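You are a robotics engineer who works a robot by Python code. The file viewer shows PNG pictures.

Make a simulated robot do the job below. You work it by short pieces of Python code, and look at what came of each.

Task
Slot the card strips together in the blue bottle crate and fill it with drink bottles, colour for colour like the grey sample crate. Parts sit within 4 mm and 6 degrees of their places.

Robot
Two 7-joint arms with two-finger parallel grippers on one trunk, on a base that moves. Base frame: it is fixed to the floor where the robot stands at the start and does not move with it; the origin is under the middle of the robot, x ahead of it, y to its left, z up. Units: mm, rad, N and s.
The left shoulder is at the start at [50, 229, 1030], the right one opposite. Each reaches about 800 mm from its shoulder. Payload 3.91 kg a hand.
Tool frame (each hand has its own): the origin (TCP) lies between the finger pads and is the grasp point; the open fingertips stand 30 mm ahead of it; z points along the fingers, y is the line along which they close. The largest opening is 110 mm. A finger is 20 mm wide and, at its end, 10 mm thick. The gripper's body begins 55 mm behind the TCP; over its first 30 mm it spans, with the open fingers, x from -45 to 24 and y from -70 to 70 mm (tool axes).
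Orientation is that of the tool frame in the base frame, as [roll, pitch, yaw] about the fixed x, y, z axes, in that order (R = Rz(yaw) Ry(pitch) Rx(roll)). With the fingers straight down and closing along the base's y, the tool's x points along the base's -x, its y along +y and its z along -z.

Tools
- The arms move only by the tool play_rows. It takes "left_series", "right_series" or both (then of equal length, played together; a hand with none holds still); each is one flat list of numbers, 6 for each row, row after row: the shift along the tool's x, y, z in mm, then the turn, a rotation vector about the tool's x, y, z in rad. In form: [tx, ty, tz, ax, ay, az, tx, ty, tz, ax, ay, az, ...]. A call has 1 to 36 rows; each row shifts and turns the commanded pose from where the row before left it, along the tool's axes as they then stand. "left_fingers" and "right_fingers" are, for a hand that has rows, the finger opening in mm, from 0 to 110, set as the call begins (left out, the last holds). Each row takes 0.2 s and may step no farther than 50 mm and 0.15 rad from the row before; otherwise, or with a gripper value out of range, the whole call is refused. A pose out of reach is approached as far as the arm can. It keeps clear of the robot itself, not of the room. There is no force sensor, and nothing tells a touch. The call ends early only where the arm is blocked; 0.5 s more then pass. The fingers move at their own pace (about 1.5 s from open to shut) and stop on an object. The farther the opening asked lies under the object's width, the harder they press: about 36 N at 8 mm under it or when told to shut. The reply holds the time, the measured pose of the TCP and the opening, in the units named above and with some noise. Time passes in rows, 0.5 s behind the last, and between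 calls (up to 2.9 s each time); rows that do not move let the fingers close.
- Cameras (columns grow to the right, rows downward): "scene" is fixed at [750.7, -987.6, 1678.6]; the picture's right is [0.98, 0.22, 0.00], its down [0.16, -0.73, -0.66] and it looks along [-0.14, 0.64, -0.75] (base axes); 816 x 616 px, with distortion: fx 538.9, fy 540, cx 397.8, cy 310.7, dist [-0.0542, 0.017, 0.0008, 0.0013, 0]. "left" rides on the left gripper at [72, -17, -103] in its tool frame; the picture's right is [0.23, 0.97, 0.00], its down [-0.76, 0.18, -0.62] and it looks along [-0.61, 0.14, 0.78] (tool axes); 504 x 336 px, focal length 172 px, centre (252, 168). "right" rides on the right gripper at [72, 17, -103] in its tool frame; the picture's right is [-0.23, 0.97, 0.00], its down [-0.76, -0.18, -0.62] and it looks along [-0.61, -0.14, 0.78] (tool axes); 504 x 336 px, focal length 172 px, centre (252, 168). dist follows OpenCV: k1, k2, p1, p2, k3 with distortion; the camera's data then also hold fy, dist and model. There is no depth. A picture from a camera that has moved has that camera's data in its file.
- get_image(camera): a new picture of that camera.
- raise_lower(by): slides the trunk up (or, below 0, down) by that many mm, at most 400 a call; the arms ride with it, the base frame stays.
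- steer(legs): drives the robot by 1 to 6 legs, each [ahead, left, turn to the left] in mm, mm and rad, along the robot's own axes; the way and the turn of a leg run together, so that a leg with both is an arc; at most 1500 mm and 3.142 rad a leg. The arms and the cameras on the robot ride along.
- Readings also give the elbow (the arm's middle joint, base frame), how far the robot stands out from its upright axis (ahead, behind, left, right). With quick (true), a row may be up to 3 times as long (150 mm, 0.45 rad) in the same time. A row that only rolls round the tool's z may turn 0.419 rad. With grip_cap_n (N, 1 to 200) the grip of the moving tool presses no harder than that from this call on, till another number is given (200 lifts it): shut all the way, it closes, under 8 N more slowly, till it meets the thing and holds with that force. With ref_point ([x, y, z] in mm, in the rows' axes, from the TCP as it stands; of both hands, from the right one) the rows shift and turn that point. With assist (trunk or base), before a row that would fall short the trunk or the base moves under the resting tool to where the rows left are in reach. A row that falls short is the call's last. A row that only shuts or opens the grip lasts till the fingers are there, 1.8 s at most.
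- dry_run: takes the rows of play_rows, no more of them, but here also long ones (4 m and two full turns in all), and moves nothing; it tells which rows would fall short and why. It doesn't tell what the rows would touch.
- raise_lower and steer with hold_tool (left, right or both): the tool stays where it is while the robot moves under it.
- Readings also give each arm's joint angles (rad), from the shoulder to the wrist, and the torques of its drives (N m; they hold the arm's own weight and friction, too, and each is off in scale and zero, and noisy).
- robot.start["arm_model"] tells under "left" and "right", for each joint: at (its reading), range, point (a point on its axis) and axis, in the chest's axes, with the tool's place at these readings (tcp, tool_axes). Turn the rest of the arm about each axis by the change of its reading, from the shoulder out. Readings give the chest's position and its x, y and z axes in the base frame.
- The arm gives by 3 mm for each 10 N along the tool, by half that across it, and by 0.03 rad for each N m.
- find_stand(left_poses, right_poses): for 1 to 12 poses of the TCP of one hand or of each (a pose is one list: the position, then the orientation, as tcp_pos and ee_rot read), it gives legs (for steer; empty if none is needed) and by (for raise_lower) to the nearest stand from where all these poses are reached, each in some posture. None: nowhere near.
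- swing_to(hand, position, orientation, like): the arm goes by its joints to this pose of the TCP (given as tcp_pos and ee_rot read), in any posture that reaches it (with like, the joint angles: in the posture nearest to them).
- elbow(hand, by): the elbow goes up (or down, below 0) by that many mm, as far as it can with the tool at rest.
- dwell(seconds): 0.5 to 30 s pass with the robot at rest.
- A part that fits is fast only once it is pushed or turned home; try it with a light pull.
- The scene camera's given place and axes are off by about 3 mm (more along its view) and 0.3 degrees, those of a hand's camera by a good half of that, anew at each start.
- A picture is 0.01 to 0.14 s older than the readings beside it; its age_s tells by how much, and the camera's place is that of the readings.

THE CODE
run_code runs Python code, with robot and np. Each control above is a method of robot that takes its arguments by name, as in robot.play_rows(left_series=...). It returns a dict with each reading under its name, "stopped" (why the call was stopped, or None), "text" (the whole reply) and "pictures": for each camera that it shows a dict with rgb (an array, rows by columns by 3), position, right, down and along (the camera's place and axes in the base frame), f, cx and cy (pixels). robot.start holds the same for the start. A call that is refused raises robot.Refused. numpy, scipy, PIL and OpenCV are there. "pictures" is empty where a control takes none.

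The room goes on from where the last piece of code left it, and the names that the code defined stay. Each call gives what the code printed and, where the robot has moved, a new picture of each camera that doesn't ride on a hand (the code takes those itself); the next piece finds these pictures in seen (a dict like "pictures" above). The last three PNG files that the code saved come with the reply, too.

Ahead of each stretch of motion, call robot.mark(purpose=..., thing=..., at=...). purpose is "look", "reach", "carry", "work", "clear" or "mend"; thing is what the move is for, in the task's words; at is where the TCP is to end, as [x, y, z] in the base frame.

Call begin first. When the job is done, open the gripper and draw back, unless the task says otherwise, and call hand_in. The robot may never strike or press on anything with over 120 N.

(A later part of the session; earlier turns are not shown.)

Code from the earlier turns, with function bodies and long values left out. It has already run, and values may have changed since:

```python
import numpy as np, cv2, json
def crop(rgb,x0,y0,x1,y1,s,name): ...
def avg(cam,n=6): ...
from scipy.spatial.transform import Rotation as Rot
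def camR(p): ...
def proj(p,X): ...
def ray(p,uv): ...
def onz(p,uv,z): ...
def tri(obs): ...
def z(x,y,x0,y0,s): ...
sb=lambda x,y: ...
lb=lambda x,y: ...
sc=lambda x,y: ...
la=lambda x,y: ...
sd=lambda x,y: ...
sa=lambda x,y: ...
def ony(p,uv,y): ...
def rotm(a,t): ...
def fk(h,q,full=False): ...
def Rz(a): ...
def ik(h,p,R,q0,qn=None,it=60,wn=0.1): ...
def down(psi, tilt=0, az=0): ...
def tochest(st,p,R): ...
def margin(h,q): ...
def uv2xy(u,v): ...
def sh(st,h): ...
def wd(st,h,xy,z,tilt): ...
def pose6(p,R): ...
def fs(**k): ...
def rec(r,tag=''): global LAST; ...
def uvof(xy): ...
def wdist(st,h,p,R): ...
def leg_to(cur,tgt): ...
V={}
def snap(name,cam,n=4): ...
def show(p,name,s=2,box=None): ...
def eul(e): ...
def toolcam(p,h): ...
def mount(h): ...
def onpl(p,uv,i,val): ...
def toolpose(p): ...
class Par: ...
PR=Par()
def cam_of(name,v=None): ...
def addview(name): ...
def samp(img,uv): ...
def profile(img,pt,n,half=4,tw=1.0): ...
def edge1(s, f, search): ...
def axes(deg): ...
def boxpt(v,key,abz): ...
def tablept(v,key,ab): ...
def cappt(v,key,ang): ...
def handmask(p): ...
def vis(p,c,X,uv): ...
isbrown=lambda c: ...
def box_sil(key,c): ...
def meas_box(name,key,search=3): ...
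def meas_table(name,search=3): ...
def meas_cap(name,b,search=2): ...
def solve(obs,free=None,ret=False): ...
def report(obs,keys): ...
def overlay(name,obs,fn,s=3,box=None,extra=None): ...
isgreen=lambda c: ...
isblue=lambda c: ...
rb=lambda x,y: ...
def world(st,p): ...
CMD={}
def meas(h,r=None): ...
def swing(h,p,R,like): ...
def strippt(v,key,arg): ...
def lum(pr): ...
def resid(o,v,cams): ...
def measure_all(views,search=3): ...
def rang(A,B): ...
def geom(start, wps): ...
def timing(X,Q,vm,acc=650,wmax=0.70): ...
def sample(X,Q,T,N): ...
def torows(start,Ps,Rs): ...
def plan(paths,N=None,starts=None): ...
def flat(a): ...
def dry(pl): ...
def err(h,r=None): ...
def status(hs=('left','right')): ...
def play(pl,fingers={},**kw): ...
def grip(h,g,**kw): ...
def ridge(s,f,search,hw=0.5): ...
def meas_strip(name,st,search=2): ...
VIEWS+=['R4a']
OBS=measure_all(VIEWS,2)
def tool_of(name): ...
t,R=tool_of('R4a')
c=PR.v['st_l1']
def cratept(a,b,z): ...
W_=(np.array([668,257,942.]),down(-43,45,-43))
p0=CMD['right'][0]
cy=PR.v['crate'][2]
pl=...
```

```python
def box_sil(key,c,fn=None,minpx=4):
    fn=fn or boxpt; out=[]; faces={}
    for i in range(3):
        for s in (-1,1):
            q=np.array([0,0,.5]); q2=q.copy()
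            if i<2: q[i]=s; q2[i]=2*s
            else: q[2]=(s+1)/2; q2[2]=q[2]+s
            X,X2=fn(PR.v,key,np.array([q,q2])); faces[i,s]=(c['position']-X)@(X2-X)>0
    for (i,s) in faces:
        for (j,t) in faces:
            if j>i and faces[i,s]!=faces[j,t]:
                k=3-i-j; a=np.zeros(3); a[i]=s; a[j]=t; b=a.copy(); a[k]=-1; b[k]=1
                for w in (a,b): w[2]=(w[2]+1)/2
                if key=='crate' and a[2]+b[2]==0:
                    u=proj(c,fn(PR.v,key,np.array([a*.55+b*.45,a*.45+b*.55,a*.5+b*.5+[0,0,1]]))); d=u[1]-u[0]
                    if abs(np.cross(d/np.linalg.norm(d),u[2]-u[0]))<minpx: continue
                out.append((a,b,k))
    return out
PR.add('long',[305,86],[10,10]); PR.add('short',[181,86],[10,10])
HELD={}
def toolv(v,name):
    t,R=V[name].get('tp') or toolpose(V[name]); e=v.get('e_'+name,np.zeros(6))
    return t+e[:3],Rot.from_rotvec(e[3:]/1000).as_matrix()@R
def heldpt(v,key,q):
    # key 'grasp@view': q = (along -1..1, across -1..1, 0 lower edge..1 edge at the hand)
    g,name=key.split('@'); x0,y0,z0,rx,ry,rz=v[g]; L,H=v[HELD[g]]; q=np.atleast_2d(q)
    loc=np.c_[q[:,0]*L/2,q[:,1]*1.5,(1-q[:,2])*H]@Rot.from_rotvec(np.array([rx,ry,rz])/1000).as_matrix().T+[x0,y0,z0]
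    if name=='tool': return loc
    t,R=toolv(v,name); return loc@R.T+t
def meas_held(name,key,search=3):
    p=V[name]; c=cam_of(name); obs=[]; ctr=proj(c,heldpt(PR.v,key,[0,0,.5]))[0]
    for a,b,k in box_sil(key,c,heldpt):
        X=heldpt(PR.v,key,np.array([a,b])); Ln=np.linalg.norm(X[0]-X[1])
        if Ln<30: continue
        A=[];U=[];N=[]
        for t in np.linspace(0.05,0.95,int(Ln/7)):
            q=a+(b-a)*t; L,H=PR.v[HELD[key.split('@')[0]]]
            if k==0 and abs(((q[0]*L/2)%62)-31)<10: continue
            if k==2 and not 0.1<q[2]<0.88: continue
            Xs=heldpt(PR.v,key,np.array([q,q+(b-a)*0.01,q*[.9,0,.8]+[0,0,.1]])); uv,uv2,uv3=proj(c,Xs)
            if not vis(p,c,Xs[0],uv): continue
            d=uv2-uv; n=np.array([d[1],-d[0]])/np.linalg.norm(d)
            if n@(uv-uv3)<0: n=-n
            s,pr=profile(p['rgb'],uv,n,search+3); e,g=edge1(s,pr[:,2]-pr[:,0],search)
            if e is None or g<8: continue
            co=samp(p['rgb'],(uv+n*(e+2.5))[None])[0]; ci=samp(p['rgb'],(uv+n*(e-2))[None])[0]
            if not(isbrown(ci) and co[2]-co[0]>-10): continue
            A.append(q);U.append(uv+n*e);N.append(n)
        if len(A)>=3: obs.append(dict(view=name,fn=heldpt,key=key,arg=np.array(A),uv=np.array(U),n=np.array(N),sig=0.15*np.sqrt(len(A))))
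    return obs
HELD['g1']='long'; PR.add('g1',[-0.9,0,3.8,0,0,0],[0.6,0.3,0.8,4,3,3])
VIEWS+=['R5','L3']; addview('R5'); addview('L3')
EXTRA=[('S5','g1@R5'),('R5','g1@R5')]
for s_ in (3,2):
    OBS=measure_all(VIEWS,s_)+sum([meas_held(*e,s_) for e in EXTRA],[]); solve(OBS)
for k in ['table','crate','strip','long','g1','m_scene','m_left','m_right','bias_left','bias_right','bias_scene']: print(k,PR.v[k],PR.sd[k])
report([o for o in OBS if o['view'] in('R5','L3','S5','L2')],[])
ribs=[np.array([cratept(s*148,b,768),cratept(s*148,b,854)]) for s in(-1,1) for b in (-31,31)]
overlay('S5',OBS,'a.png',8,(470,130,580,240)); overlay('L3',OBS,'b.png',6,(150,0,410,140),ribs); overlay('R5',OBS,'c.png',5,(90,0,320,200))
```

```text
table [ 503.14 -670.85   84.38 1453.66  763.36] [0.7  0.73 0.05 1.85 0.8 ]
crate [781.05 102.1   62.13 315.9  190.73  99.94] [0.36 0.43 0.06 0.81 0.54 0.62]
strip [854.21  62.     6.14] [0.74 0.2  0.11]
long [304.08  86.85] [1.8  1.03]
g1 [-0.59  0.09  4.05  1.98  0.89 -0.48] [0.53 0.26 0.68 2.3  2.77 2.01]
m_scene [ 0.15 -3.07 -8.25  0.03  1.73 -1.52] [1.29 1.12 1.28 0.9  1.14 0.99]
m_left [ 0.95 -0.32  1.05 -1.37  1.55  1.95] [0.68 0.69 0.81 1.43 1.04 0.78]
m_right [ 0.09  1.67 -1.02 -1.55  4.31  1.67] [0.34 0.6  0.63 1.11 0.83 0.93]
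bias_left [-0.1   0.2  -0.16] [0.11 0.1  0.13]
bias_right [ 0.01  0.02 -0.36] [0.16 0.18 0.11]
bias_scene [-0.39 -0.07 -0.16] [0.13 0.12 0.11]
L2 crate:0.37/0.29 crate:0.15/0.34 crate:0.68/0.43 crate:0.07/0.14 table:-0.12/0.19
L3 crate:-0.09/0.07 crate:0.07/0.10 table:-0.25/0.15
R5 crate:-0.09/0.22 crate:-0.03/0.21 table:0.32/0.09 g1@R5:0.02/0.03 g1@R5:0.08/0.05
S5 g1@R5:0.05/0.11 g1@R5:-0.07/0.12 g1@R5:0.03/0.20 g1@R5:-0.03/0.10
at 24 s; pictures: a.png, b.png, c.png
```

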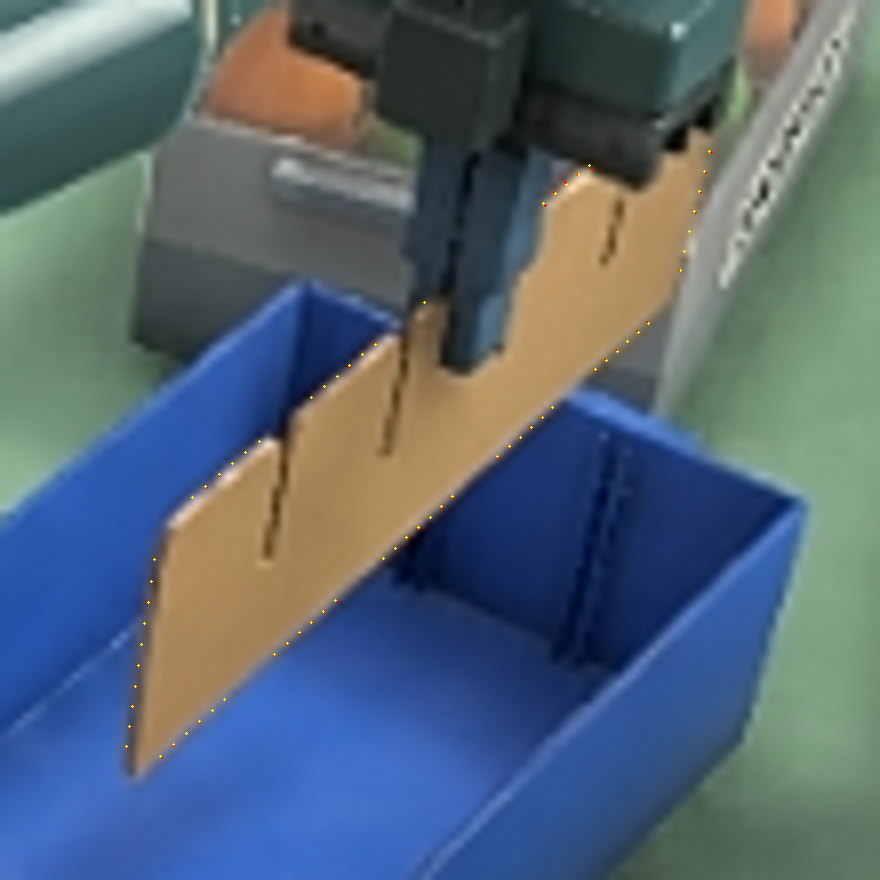

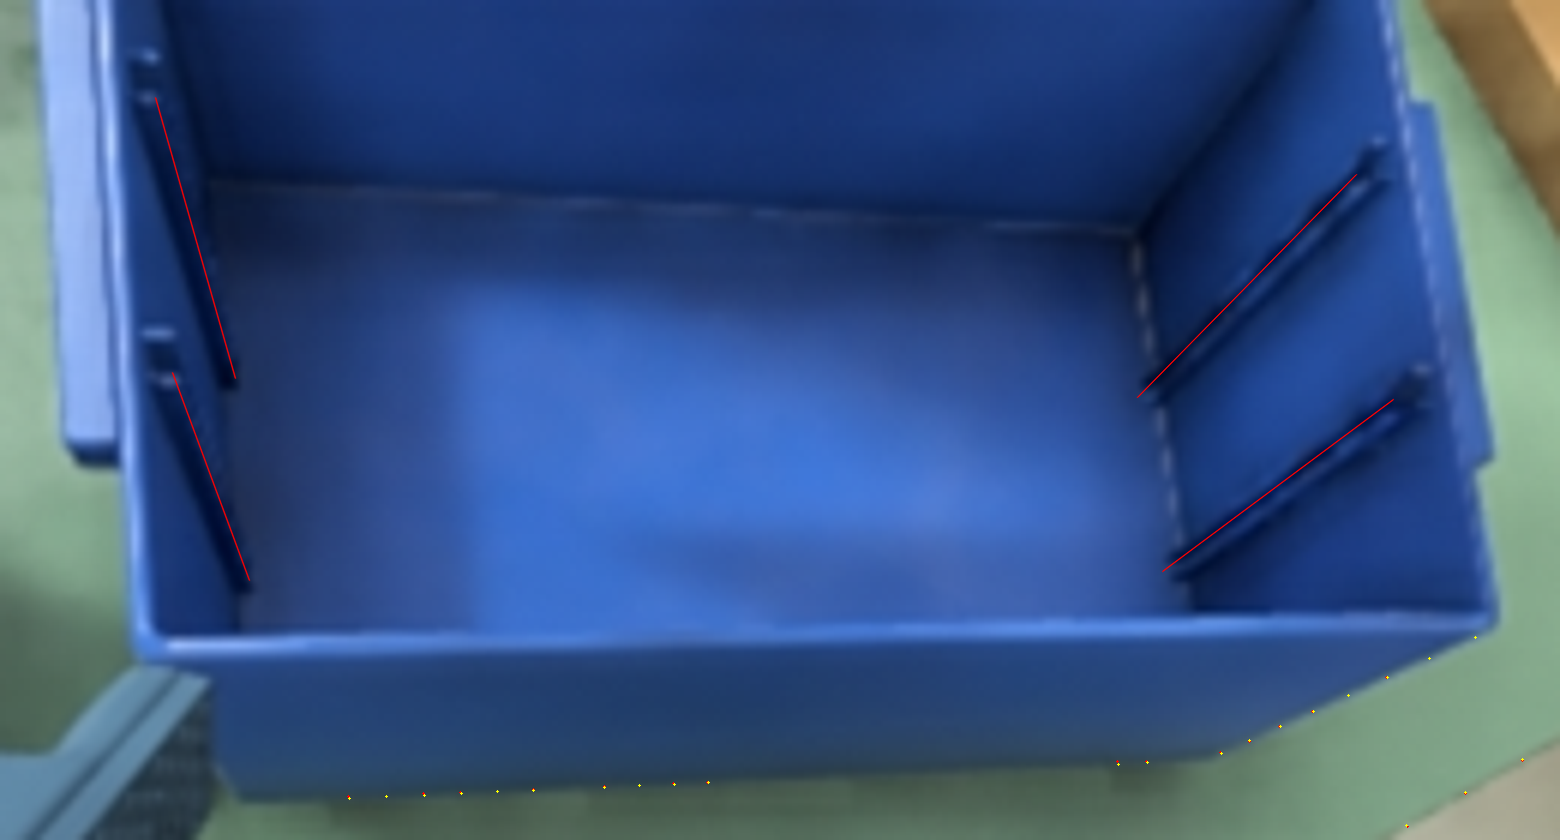

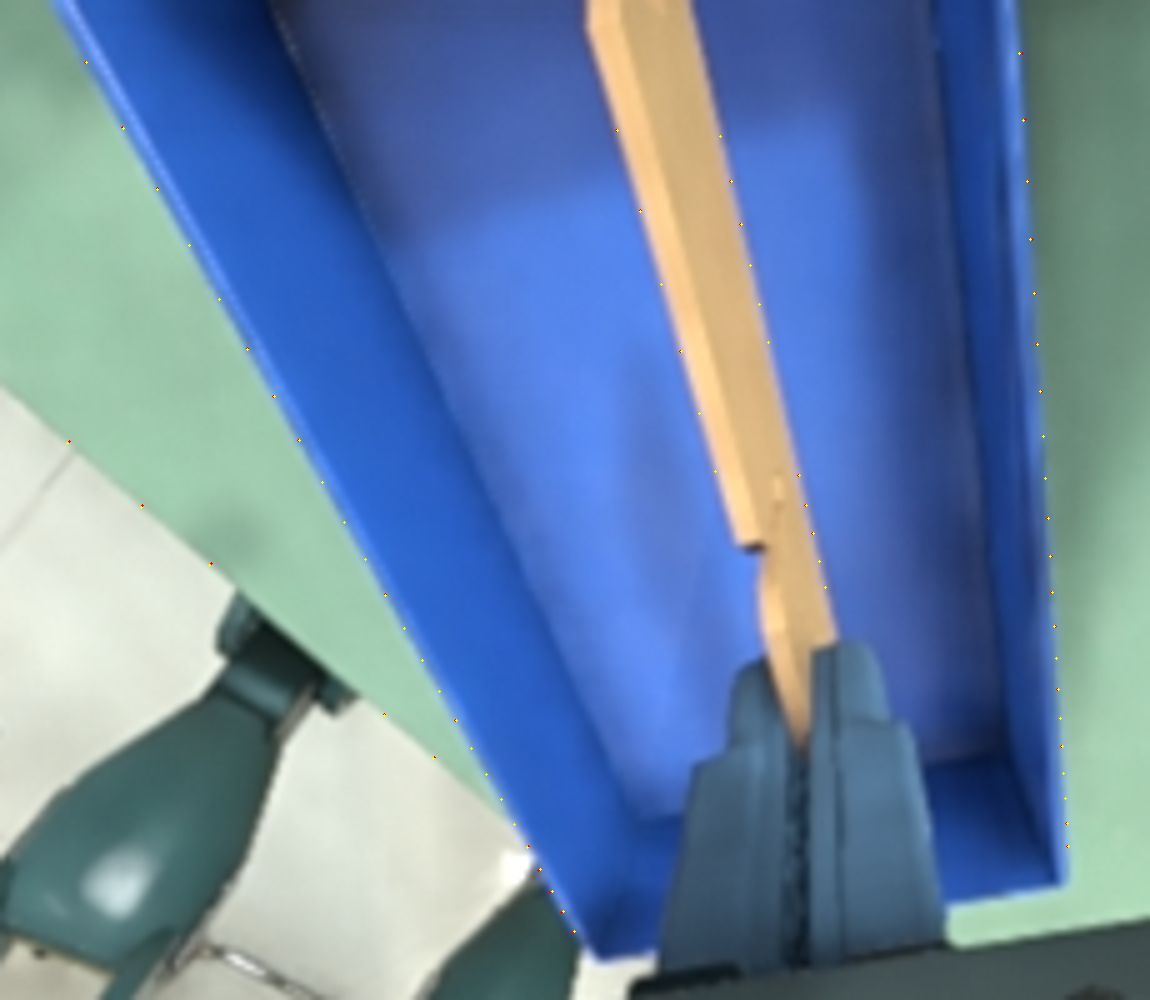

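```python
PR.add('wall',[4.0],[1.0])
def rimpt(v,key,q):
    # q: (a -1..1, b -1..1, inset share for a, inset share for b)
    c=v[CRK(key)]; a,b=axes(c[2]); w=v['wall'][0]; q=np.atleast_2d(q)
    return np.array([c[0],c[1],v['table'][4]+v['crate'][5]])+(q[:,0]*(v['crate'][3]/2-q[:,2]*w))[:,None]*a+(q[:,1]*(v['crate'][4]/2-q[:,3]*w))[:,None]*b
CRK=lambda key:'crate' if key=='rim' else key[4:]
def meas_rim(name,search=2,key='rim'):
    p=V[name]; c=cam_of(name); obs=[]
    for ax in (0,1):
      for s in (-1,1):
        A=[];U=[];N=[]
        for t in np.linspace(-.88,.88,24 if ax else 16):
            q=np.zeros(4); q[ax]=s; q[1-ax]=t; qi=q.copy(); qi[2+ax]=1; q2=q.copy(); q2[1-ax]+=.01
            X=rimpt(PR.v,key,np.array([q,qi,q2])); uo,ui,u2=proj(c,X)
            if not vis(p,c,X[0],uo): continue
            d=u2-uo; n=np.array([d[1],-d[0]])/np.linalg.norm(d)
            if n@(uo-ui)<0: n=-n
            w=n@(uo-ui); dn=n@(proj(c,X[0]-[0,0,60])[0]-uo)   # >0: outer face seen
            if abs(dn)<5: continue
            if dn>0 and ax==0 and abs(t)<0.7: continue
            u,qq,sg=(uo,q,-1) if dn>0 else (ui,qi,1)
            ss,pr=profile(p['rgb'],u,n,search+4); f=pr[:,1]*.6+pr[:,0]*.4
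            e,g=edge1(ss,sg*f,search)
            if e is None or g<9: continue
            c1=samp(p['rgb'],(u+n*(e+sg*min(w/2,1)))[None])[0]; c2=samp(p['rgb'],(u+n*(e-sg*2.5))[None])[0]
            if not(isblue(c1) and isblue(c2)): continue
            A.append(qq);U.append(u+n*e);N.append(n*(-sg))
        if len(A)>=4: obs.append(dict(view=name,fn=rimpt,key=key,arg=np.array(A),uv=np.array(U),n=np.array(N),sig=(0.12 if w>1.8 else 0.2)*np.sqrt(len(A))))
    return obs
for h in ['left','right','scene']: PR.add('rb_'+h,[0.],0.25)
_res=resid
def resid(o,v,cams):
    r=_res(o,v,cams)
    if o['key'].startswith('rim'): r=r+v['rb_'+V[o['view']]['cam']][0]
    return r
def fit(searches=(2.5,2)):
    global OBS
    for s_ in searches:
        OBS=measure_all(VIEWS,s_)+sum([meas_held(*e,s_) for e in EXTRA],[])+sum([meas_rim(n,s_) for n in VIEWS if 'crate' not in V[n].get('gone',())],[]); solve(OBS)
def pk(ks):
    for k in ks: print(k,PR.v[k],PR.sd.get(k))
fit()
pk(['table','crate','wall','strip','long','g1','m_scene','m_left','m_right','bias_left','bias_right','bias_scene','rb_left','rb_right','rb_scene'])
report([o for o in OBS if o['key'] in('rim','crate','table')],[])
pk(['e_'+n for n in VIEWS[1:]])
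overlay('L3',OBS,'b.png',6,(150,0,410,140)); overlay('L2',OBS,'a.png',7,(150,0,340,180)); overlay('S0',OBS,'c.png',8,(425,160,580,295))
```

```text
table [ 503.41 -670.55   84.39 1451.9   763.6 ] [0.69 0.72 0.05 1.76 0.76]
crate [781.04 101.98  62.17 315.88 191.35  98.73] [0.33 0.28 0.05 0.59 0.43 0.55]
wall [3.8] [0.32]
strip [854.33  61.98   6.14] [0.71 0.2  0.11]
long [304.27  86.99] [1.79 1.03]
g1 [-0.55  0.04  4.03  1.6   0.84 -0.67] [0.53 0.26 0.68 2.29 2.77 2.  ]
m_scene [ 0.57 -4.1  -8.15  0.85  2.07 -1.91] [1.24 1.07 1.24 0.85 1.09 0.94]
m_left [ 1.19  0.06  1.43 -2.17  1.89  1.99] [0.51 0.58 0.76 1.22 0.95 0.73]
m_right [-0.1   1.53 -1.23 -1.31  3.6   1.46] [0.33 0.57 0.62 1.08 0.8  0.88]
bias_left [-0.11  0.2  -0.15] [0.09 0.1  0.13]
bias_right [ 0.02  0.02 -0.36] [0.16 0.18 0.11]
bias_scene [-0.34 -0.08 -0.16] [0.11 0.12 0.11]
rb_left [0.43] [0.12]
rb_right [0.11] [0.17]
rb_scene [0.58] [0.12]
L0 crate:-0.63/0.49 crate:0.04/0.20 crate:0.13/0.12 crate:0.12/0.05 table:-0.13/0.15 rim:-0.51/0.18
L1 crate:-0.38/0.18 crate:-0.18/0.10 crate:-0.08/0.27 table:-0.16/0.18 table:0.04/0.18 rim:0.29/0.25 rim:-0.33/0.23 rim:0.24/0.31
L2 crate:0.33/0.28 crate:0.16/0.34 crate:0.61/0.39 crate:0.09/0.15 table:-0.20/0.19 rim:0.01/0.29 rim:-0.15/0.10 rim:0.50/0.44
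L3 crate:-0.07/0.08 crate:0.09/0.10 table:-0.32/0.17 rim:-0.00/0.21 rim:-0.01/0.15 rim:-0.02/0.16
R1 crate:0.36/0.19 crate:0.42/0.10 crate:-0.18/0.13 table:-0.23/0.11 rim:-0.96/0.36
R2 table:-0.32/0.09 table:0.25/0.15
R3 table:0.03/0.26
R4a table:0.39/0.09
R5 crate:-0.17/0.21 crate:0.05/0.21 table:0.47/0.09 rim:-0.06/0.28 rim:0.35/0.55
S0 crate:0.11/0.08 crate:0.01/0.06 crate:0.08/0.08 crate:-0.08/0.08 crate:-0.06/0.08 crate:0.24/0.05 table:0.13/0.23 table:0.05/0.12 rim:-0.24/0.05 rim:-0.16/0.15 rim:0.14/0.56 rim:-0.03/0.09
e_L0 [-0.14  0.03 -0.01 -0.09  0.15 -0.01] [0.34 0.35 0.35 0.51 0.57 0.52]
e_R0 [ 0. -0.  0. -0. -0. -0.] [0.4 0.4 0.4 0.6 0.6 0.6]
e_L1 [ 0.25 -0.25 -0.34 -0.27 -0.18 -0.03] [0.33 0.34 0.33 0.51 0.55 0.52]
e_R1 [-0.11 -0.2  -0.38  0.09  0.29 -0.7 ] [0.38 0.38 0.34 0.57 0.57 0.54]
e_R2 [ 0.08 -0.21 -0.02 -0.31 -0.53  0.12] [0.26 0.27 0.29 0.58 0.56 0.54]
e_R3 [-0.11  0.41 -0.08  0.05  0.12 -0.03] [0.23 0.25 0.27 0.59 0.57 0.57]
e_L2 [-0.72  0.47  0.26  0.21  0.46 -0.36] [0.3  0.31 0.32 0.57 0.57 0.56]
e_R4a [ 0.11 -0.22  0.7   0.07  0.46  0.02] [0.23 0.27 0.27 0.59 0.57 0.57]
e_R5 [ 0.15 -0.07 -0.14  0.18  0.18  0.56] [0.33 0.37 0.34 0.59 0.58 0.56]
e_L3 [ 0.47  0.01 -0.07  0.02 -0.18  0.37] [0.34 0.35 0.32 0.58 0.59 0.55]
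at 24 s; pictures: b.png, a.png, c.png
```

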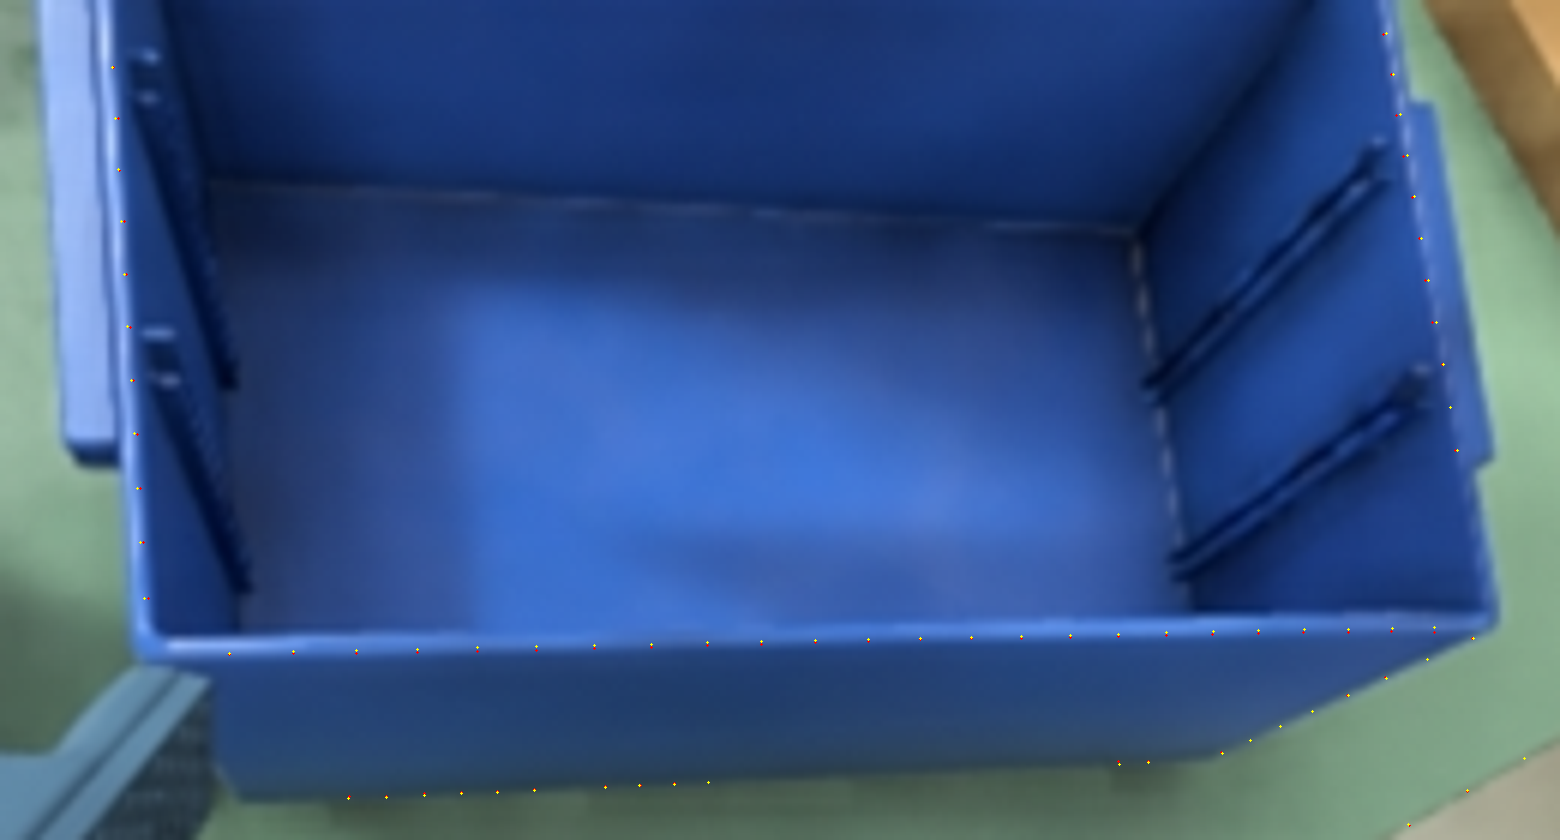

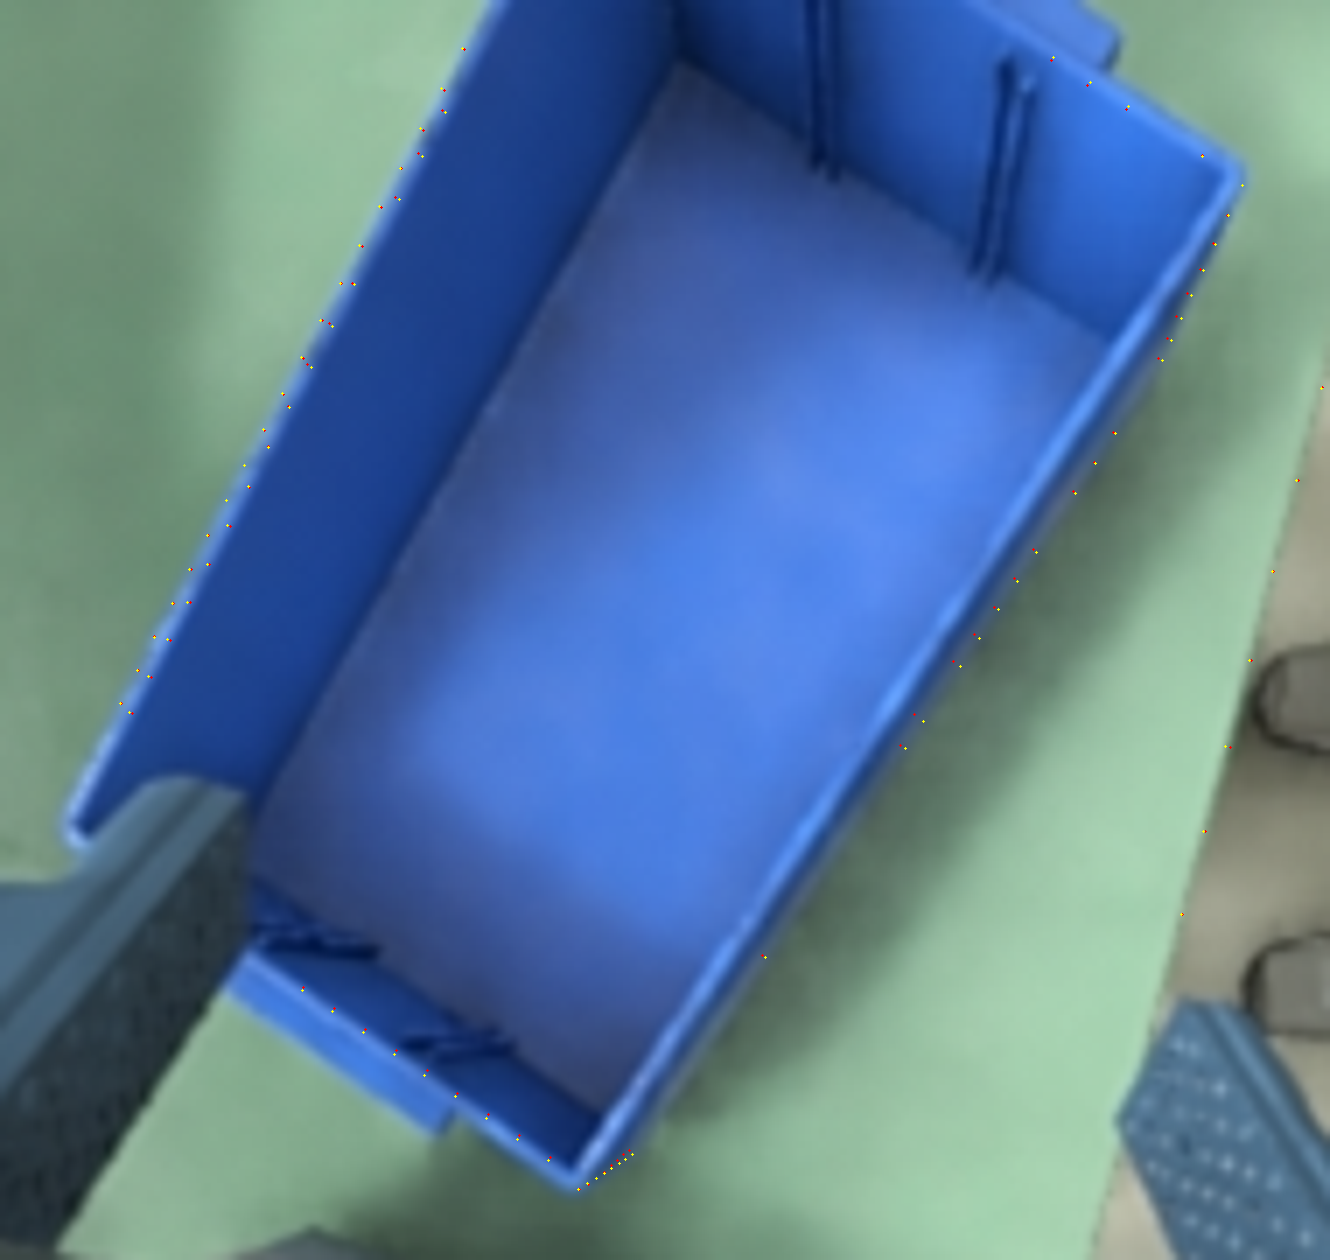

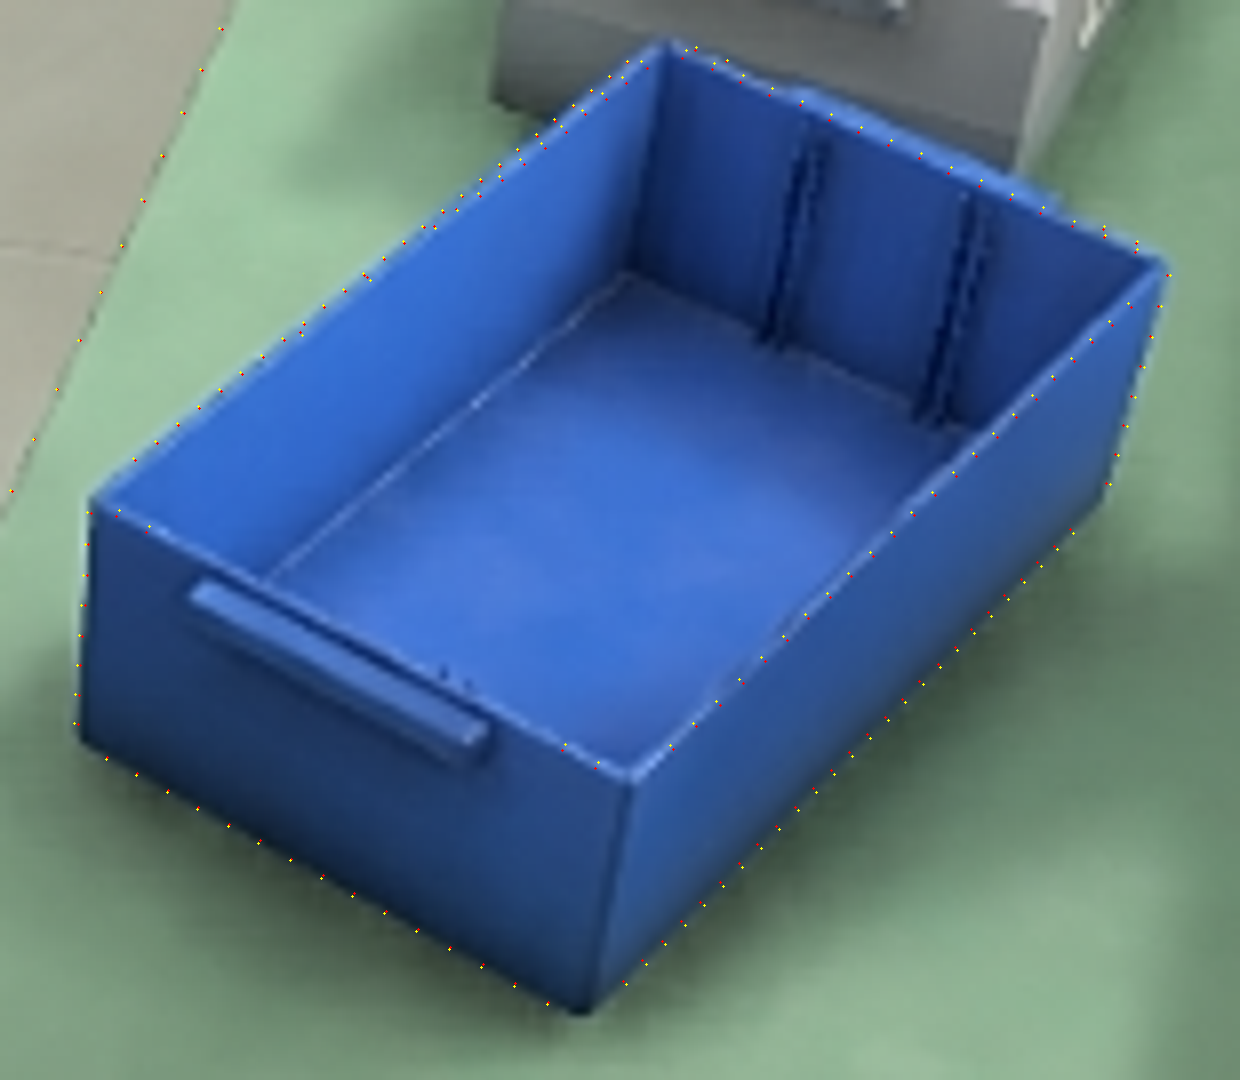

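```python
def aim(h,view,p,R,gain=1.0):
    # command that should bring the true tool to (p,R), given the error seen at this view
    t,Rt=tool_of(view); dp=t-CMD[h][0]; dr=Rot.from_matrix(Rt@CMD[h][1].T).as_rotvec()
    return np.array(p)-gain*dp,Rot.from_rotvec(-gain*dr).as_matrix()@R
def tool_for(g,pstrip,Rstrip):
    x=PR.v[g]; R=Rstrip@Rot.from_rotvec(x[3:]/1000).as_matrix().T
    return np.array(pstrip)-R@x[:3],R
def incrate(X):
    c=PR.v['crate']; A,B=axes(c[2]); d=np.atleast_2d(X)-np.array([c[0],c[1],0]); return np.c_[d@A,d@B,d[:,2]]
def ends(key): return incrate(heldpt(PR.v,key,np.array([[-1,0,0],[1,0,0],[0,0,1]])))
print(ends('g1@R5'))
RIM=PR.v['table'][4]+PR.v['crate'][5]; print(RIM)
p,R=aim('right','R5',*tool_for('g1',cratept(0,31,RIM+3+87),down(PR.v['crate'][2])),gain=0.7)
play(plan({'right':[dict(p=p,R=R,v=100)]})); status(['right'])
snap('R6','right'); snap('L4','left'); snap('S6','scene')
for n in ('R6','L4'): V[n]['gone']=['l1']
show(V['L4'],'b.png',6,(150,0,410,140)); show(V['S6'],'c.png',8,(455,140,580,260))
```

```text
[[-148.85   33.37  908.64]
 [ 155.42   33.13  909.76]
 [   2.97   33.47  996.19]]
862.3377310524918
right tcp [808.2  88.7 955. ] err [ 1.54  1.49 -1.21] [-2.53 -0.14  2.11] gap 1.8 q [ 1.36  0.07 -1.36  1.   -1.86  1.62 -0.06]
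t 24.6 chest z 1201.2 stopped None
at 25 s; pictures: scene, b.png, c.png
```

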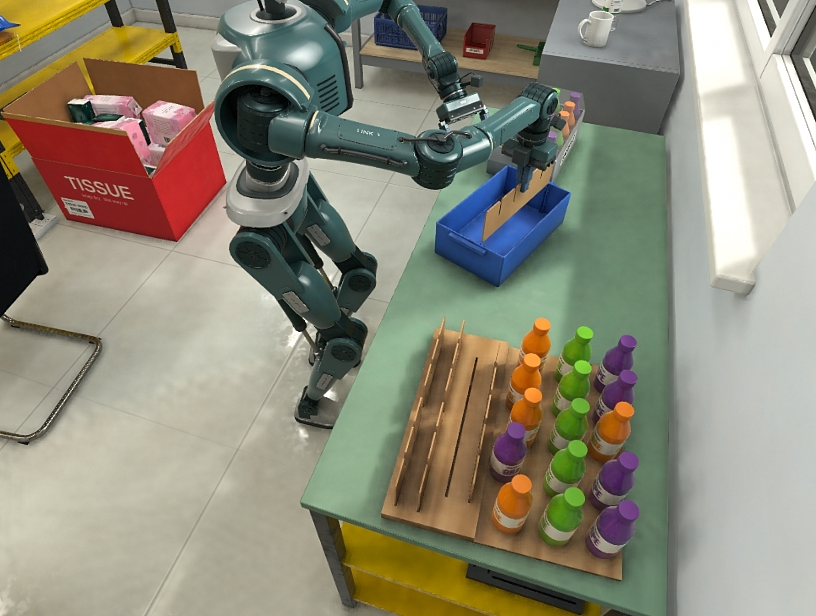

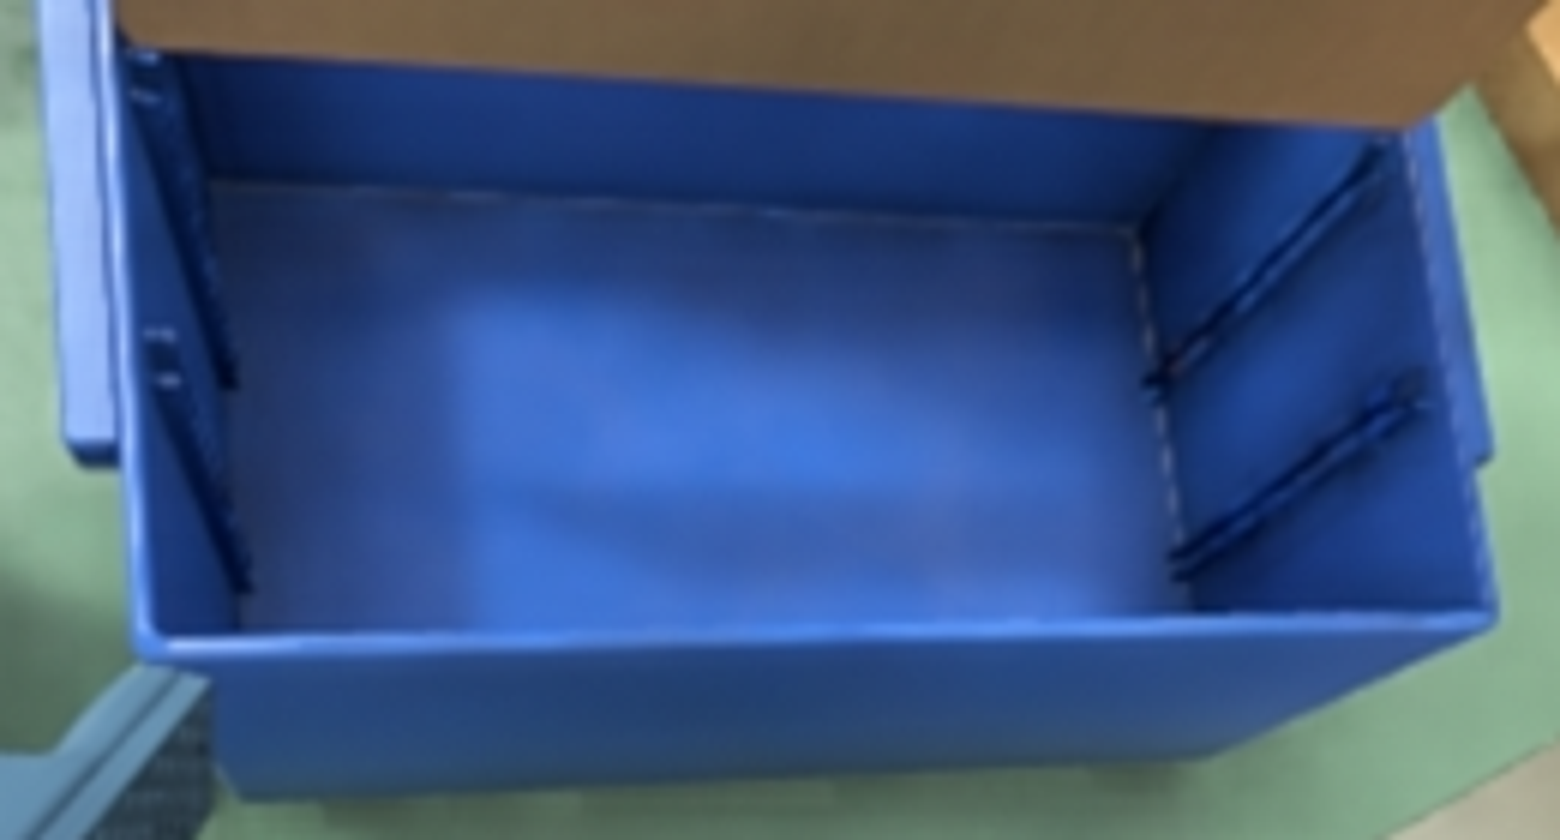

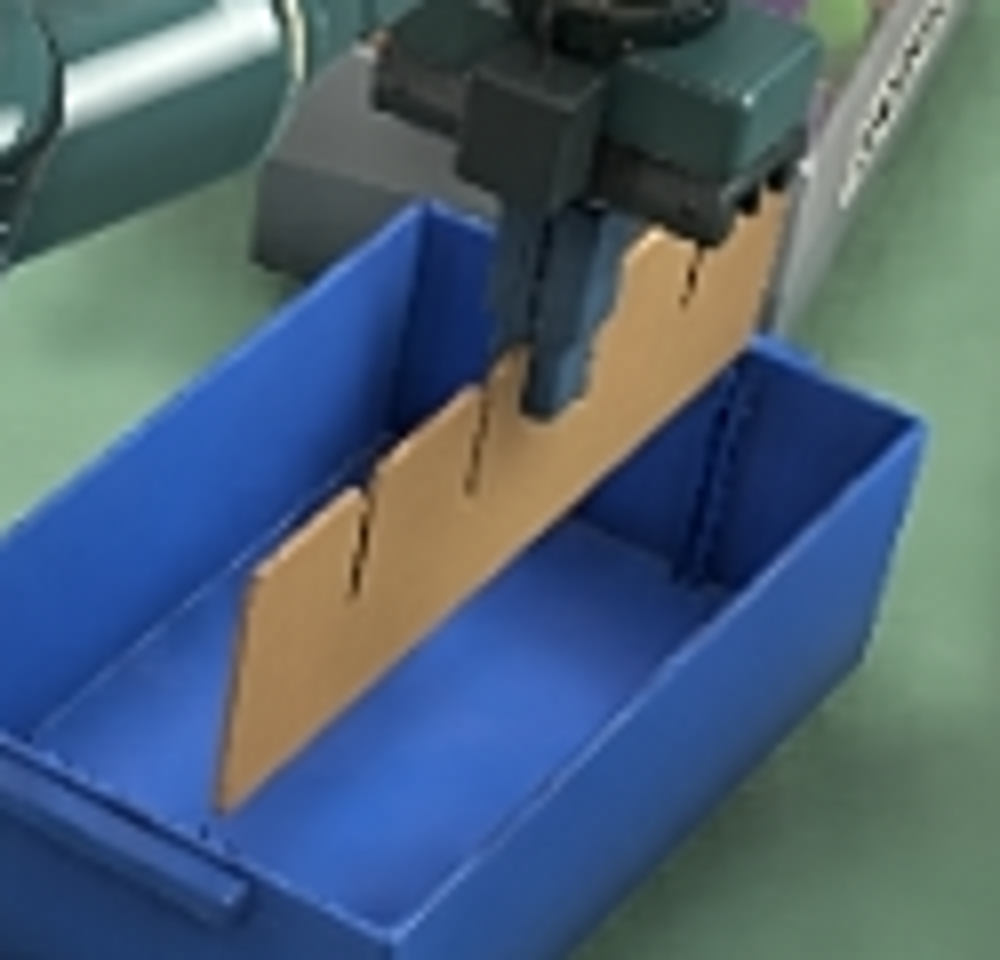

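```python
VIEWS+=['R6','L4']; addview('R6'); addview('L4')
EXTRA+=[('S6','g1@R6'),('R6','g1@R6'),('L4','g1@R6')]
fit((2.5,))
pk(['crate','long','g1']); print(ends('g1@R6'), PR.v['table'][4]+PR.v['crate'][5])
report([o for o in OBS if o['view'] in('R6','L4','S6')],[])
outl=[heldpt(PR.v,'g1@R6',np.array([[-1,-1,.3],[-1,-1,0],[1,-1,0],[1,-1,.3]]))]+[rimpt(PR.v,'rim',np.array([[s,-1,1,1],[s,1,1,1]])) for s in(-1,1)]
overlay('L4',[],'a.png',24,(160,0,200,26),outl); overlay('L4',[],'b.png',24,(366,4,406,36),outl)
```

```text
crate [780.94 101.96  62.16 315.76 191.35  98.74] [0.29 0.24 0.05 0.54 0.39 0.48]
long [304.46  86.43] [1.27 0.63]
g1 [-0.66  0.15  3.71  1.38  0.32 -0.15] [0.48 0.25 0.65 1.83 1.85 1.43]
[[-152.54   31.29  866.38]
 [ 151.92   30.9   865.13]
 [   0.04   30.85  952.19]] 862.2308353798963
L4 crate:-0.04/0.08 crate:0.08/0.12 table:-0.30/0.23 g1@R6:0.05/0.12 rim:-0.01/0.19 rim:-0.01/0.18 rim:-0.03/0.15
R6 crate:-0.11/0.17 crate:0.11/0.12 table:0.27/0.22 g1@R6:-0.00/0.02 g1@R6:0.09/0.03 rim:0.26/0.82 rim:0.15/0.26
S6 g1@R6:-0.06/0.04 g1@R6:-0.05/0.08 g1@R6:-0.13/0.23 g1@R6:-0.11/0.06
at 25 s; pictures: a.png, b.png
```

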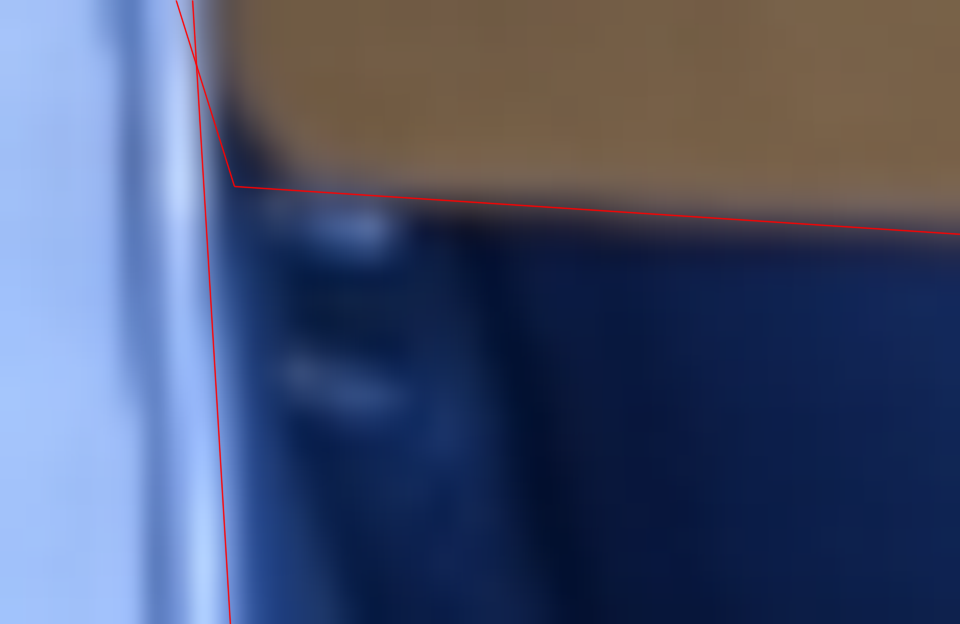

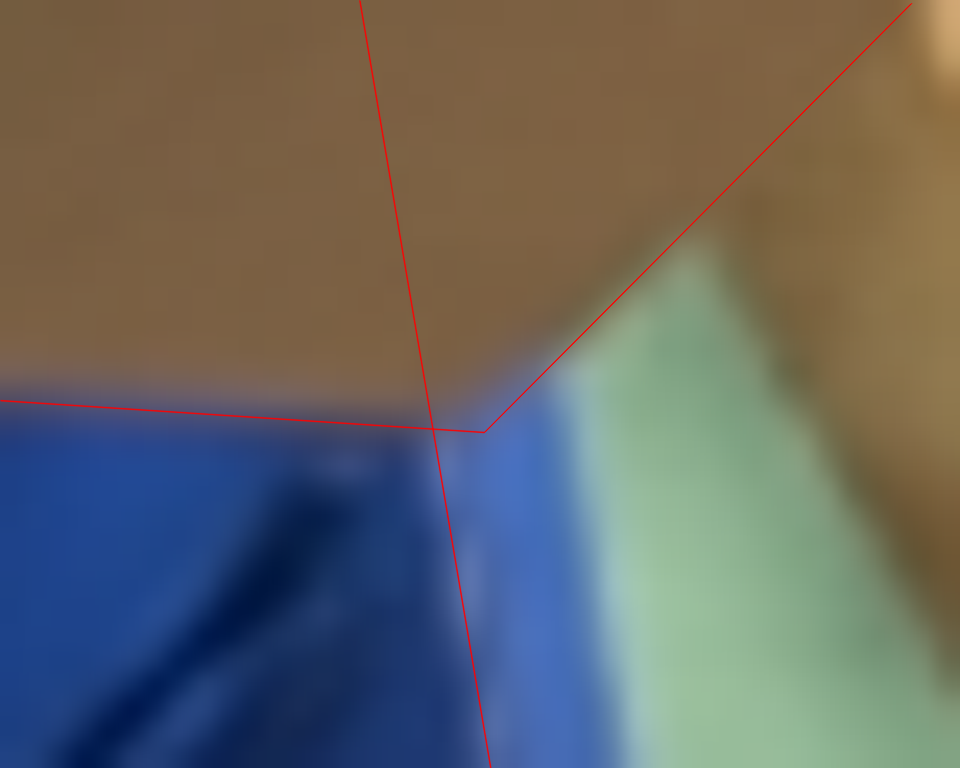

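```python
A_,B_=axes(PR.v['crate'][2])
p=CMD['right'][0]+0.3*A_+[0,0,-28]; R=rotm(B_,0.0025)@CMD['right'][1]
print((R@np.array([152,0,0]))[2]-(CMD['right'][1]@np.array([152,0,0]))[2])
play(plan({'right':[dict(p=p,R=R,v=40)]})); status(['right']); print(LAST['right_joint torques'])
snap('R7','right'); snap('L5','left'); snap('S7','scene')
show(V['L5'],'b.png',6,(150,0,410,140)); show(V['S7'],'c.png',8,(425,150,580,290))
```

```text
0.3799992100694356
right tcp [806.1  88.4 928.7] err [-0.7   0.93  0.49] [-0.38 -3.54  0.1 ] gap 1.8 q [ 1.31  0.07 -1.39  1.   -1.88  1.57 -0.06]
t 26.0 chest z 1201.2 stopped None
[12.52, -1.12, 4.38, 1.21, 0.74, -0.16, -0.06]
at 26 s; pictures: scene, b.png, c.png
```

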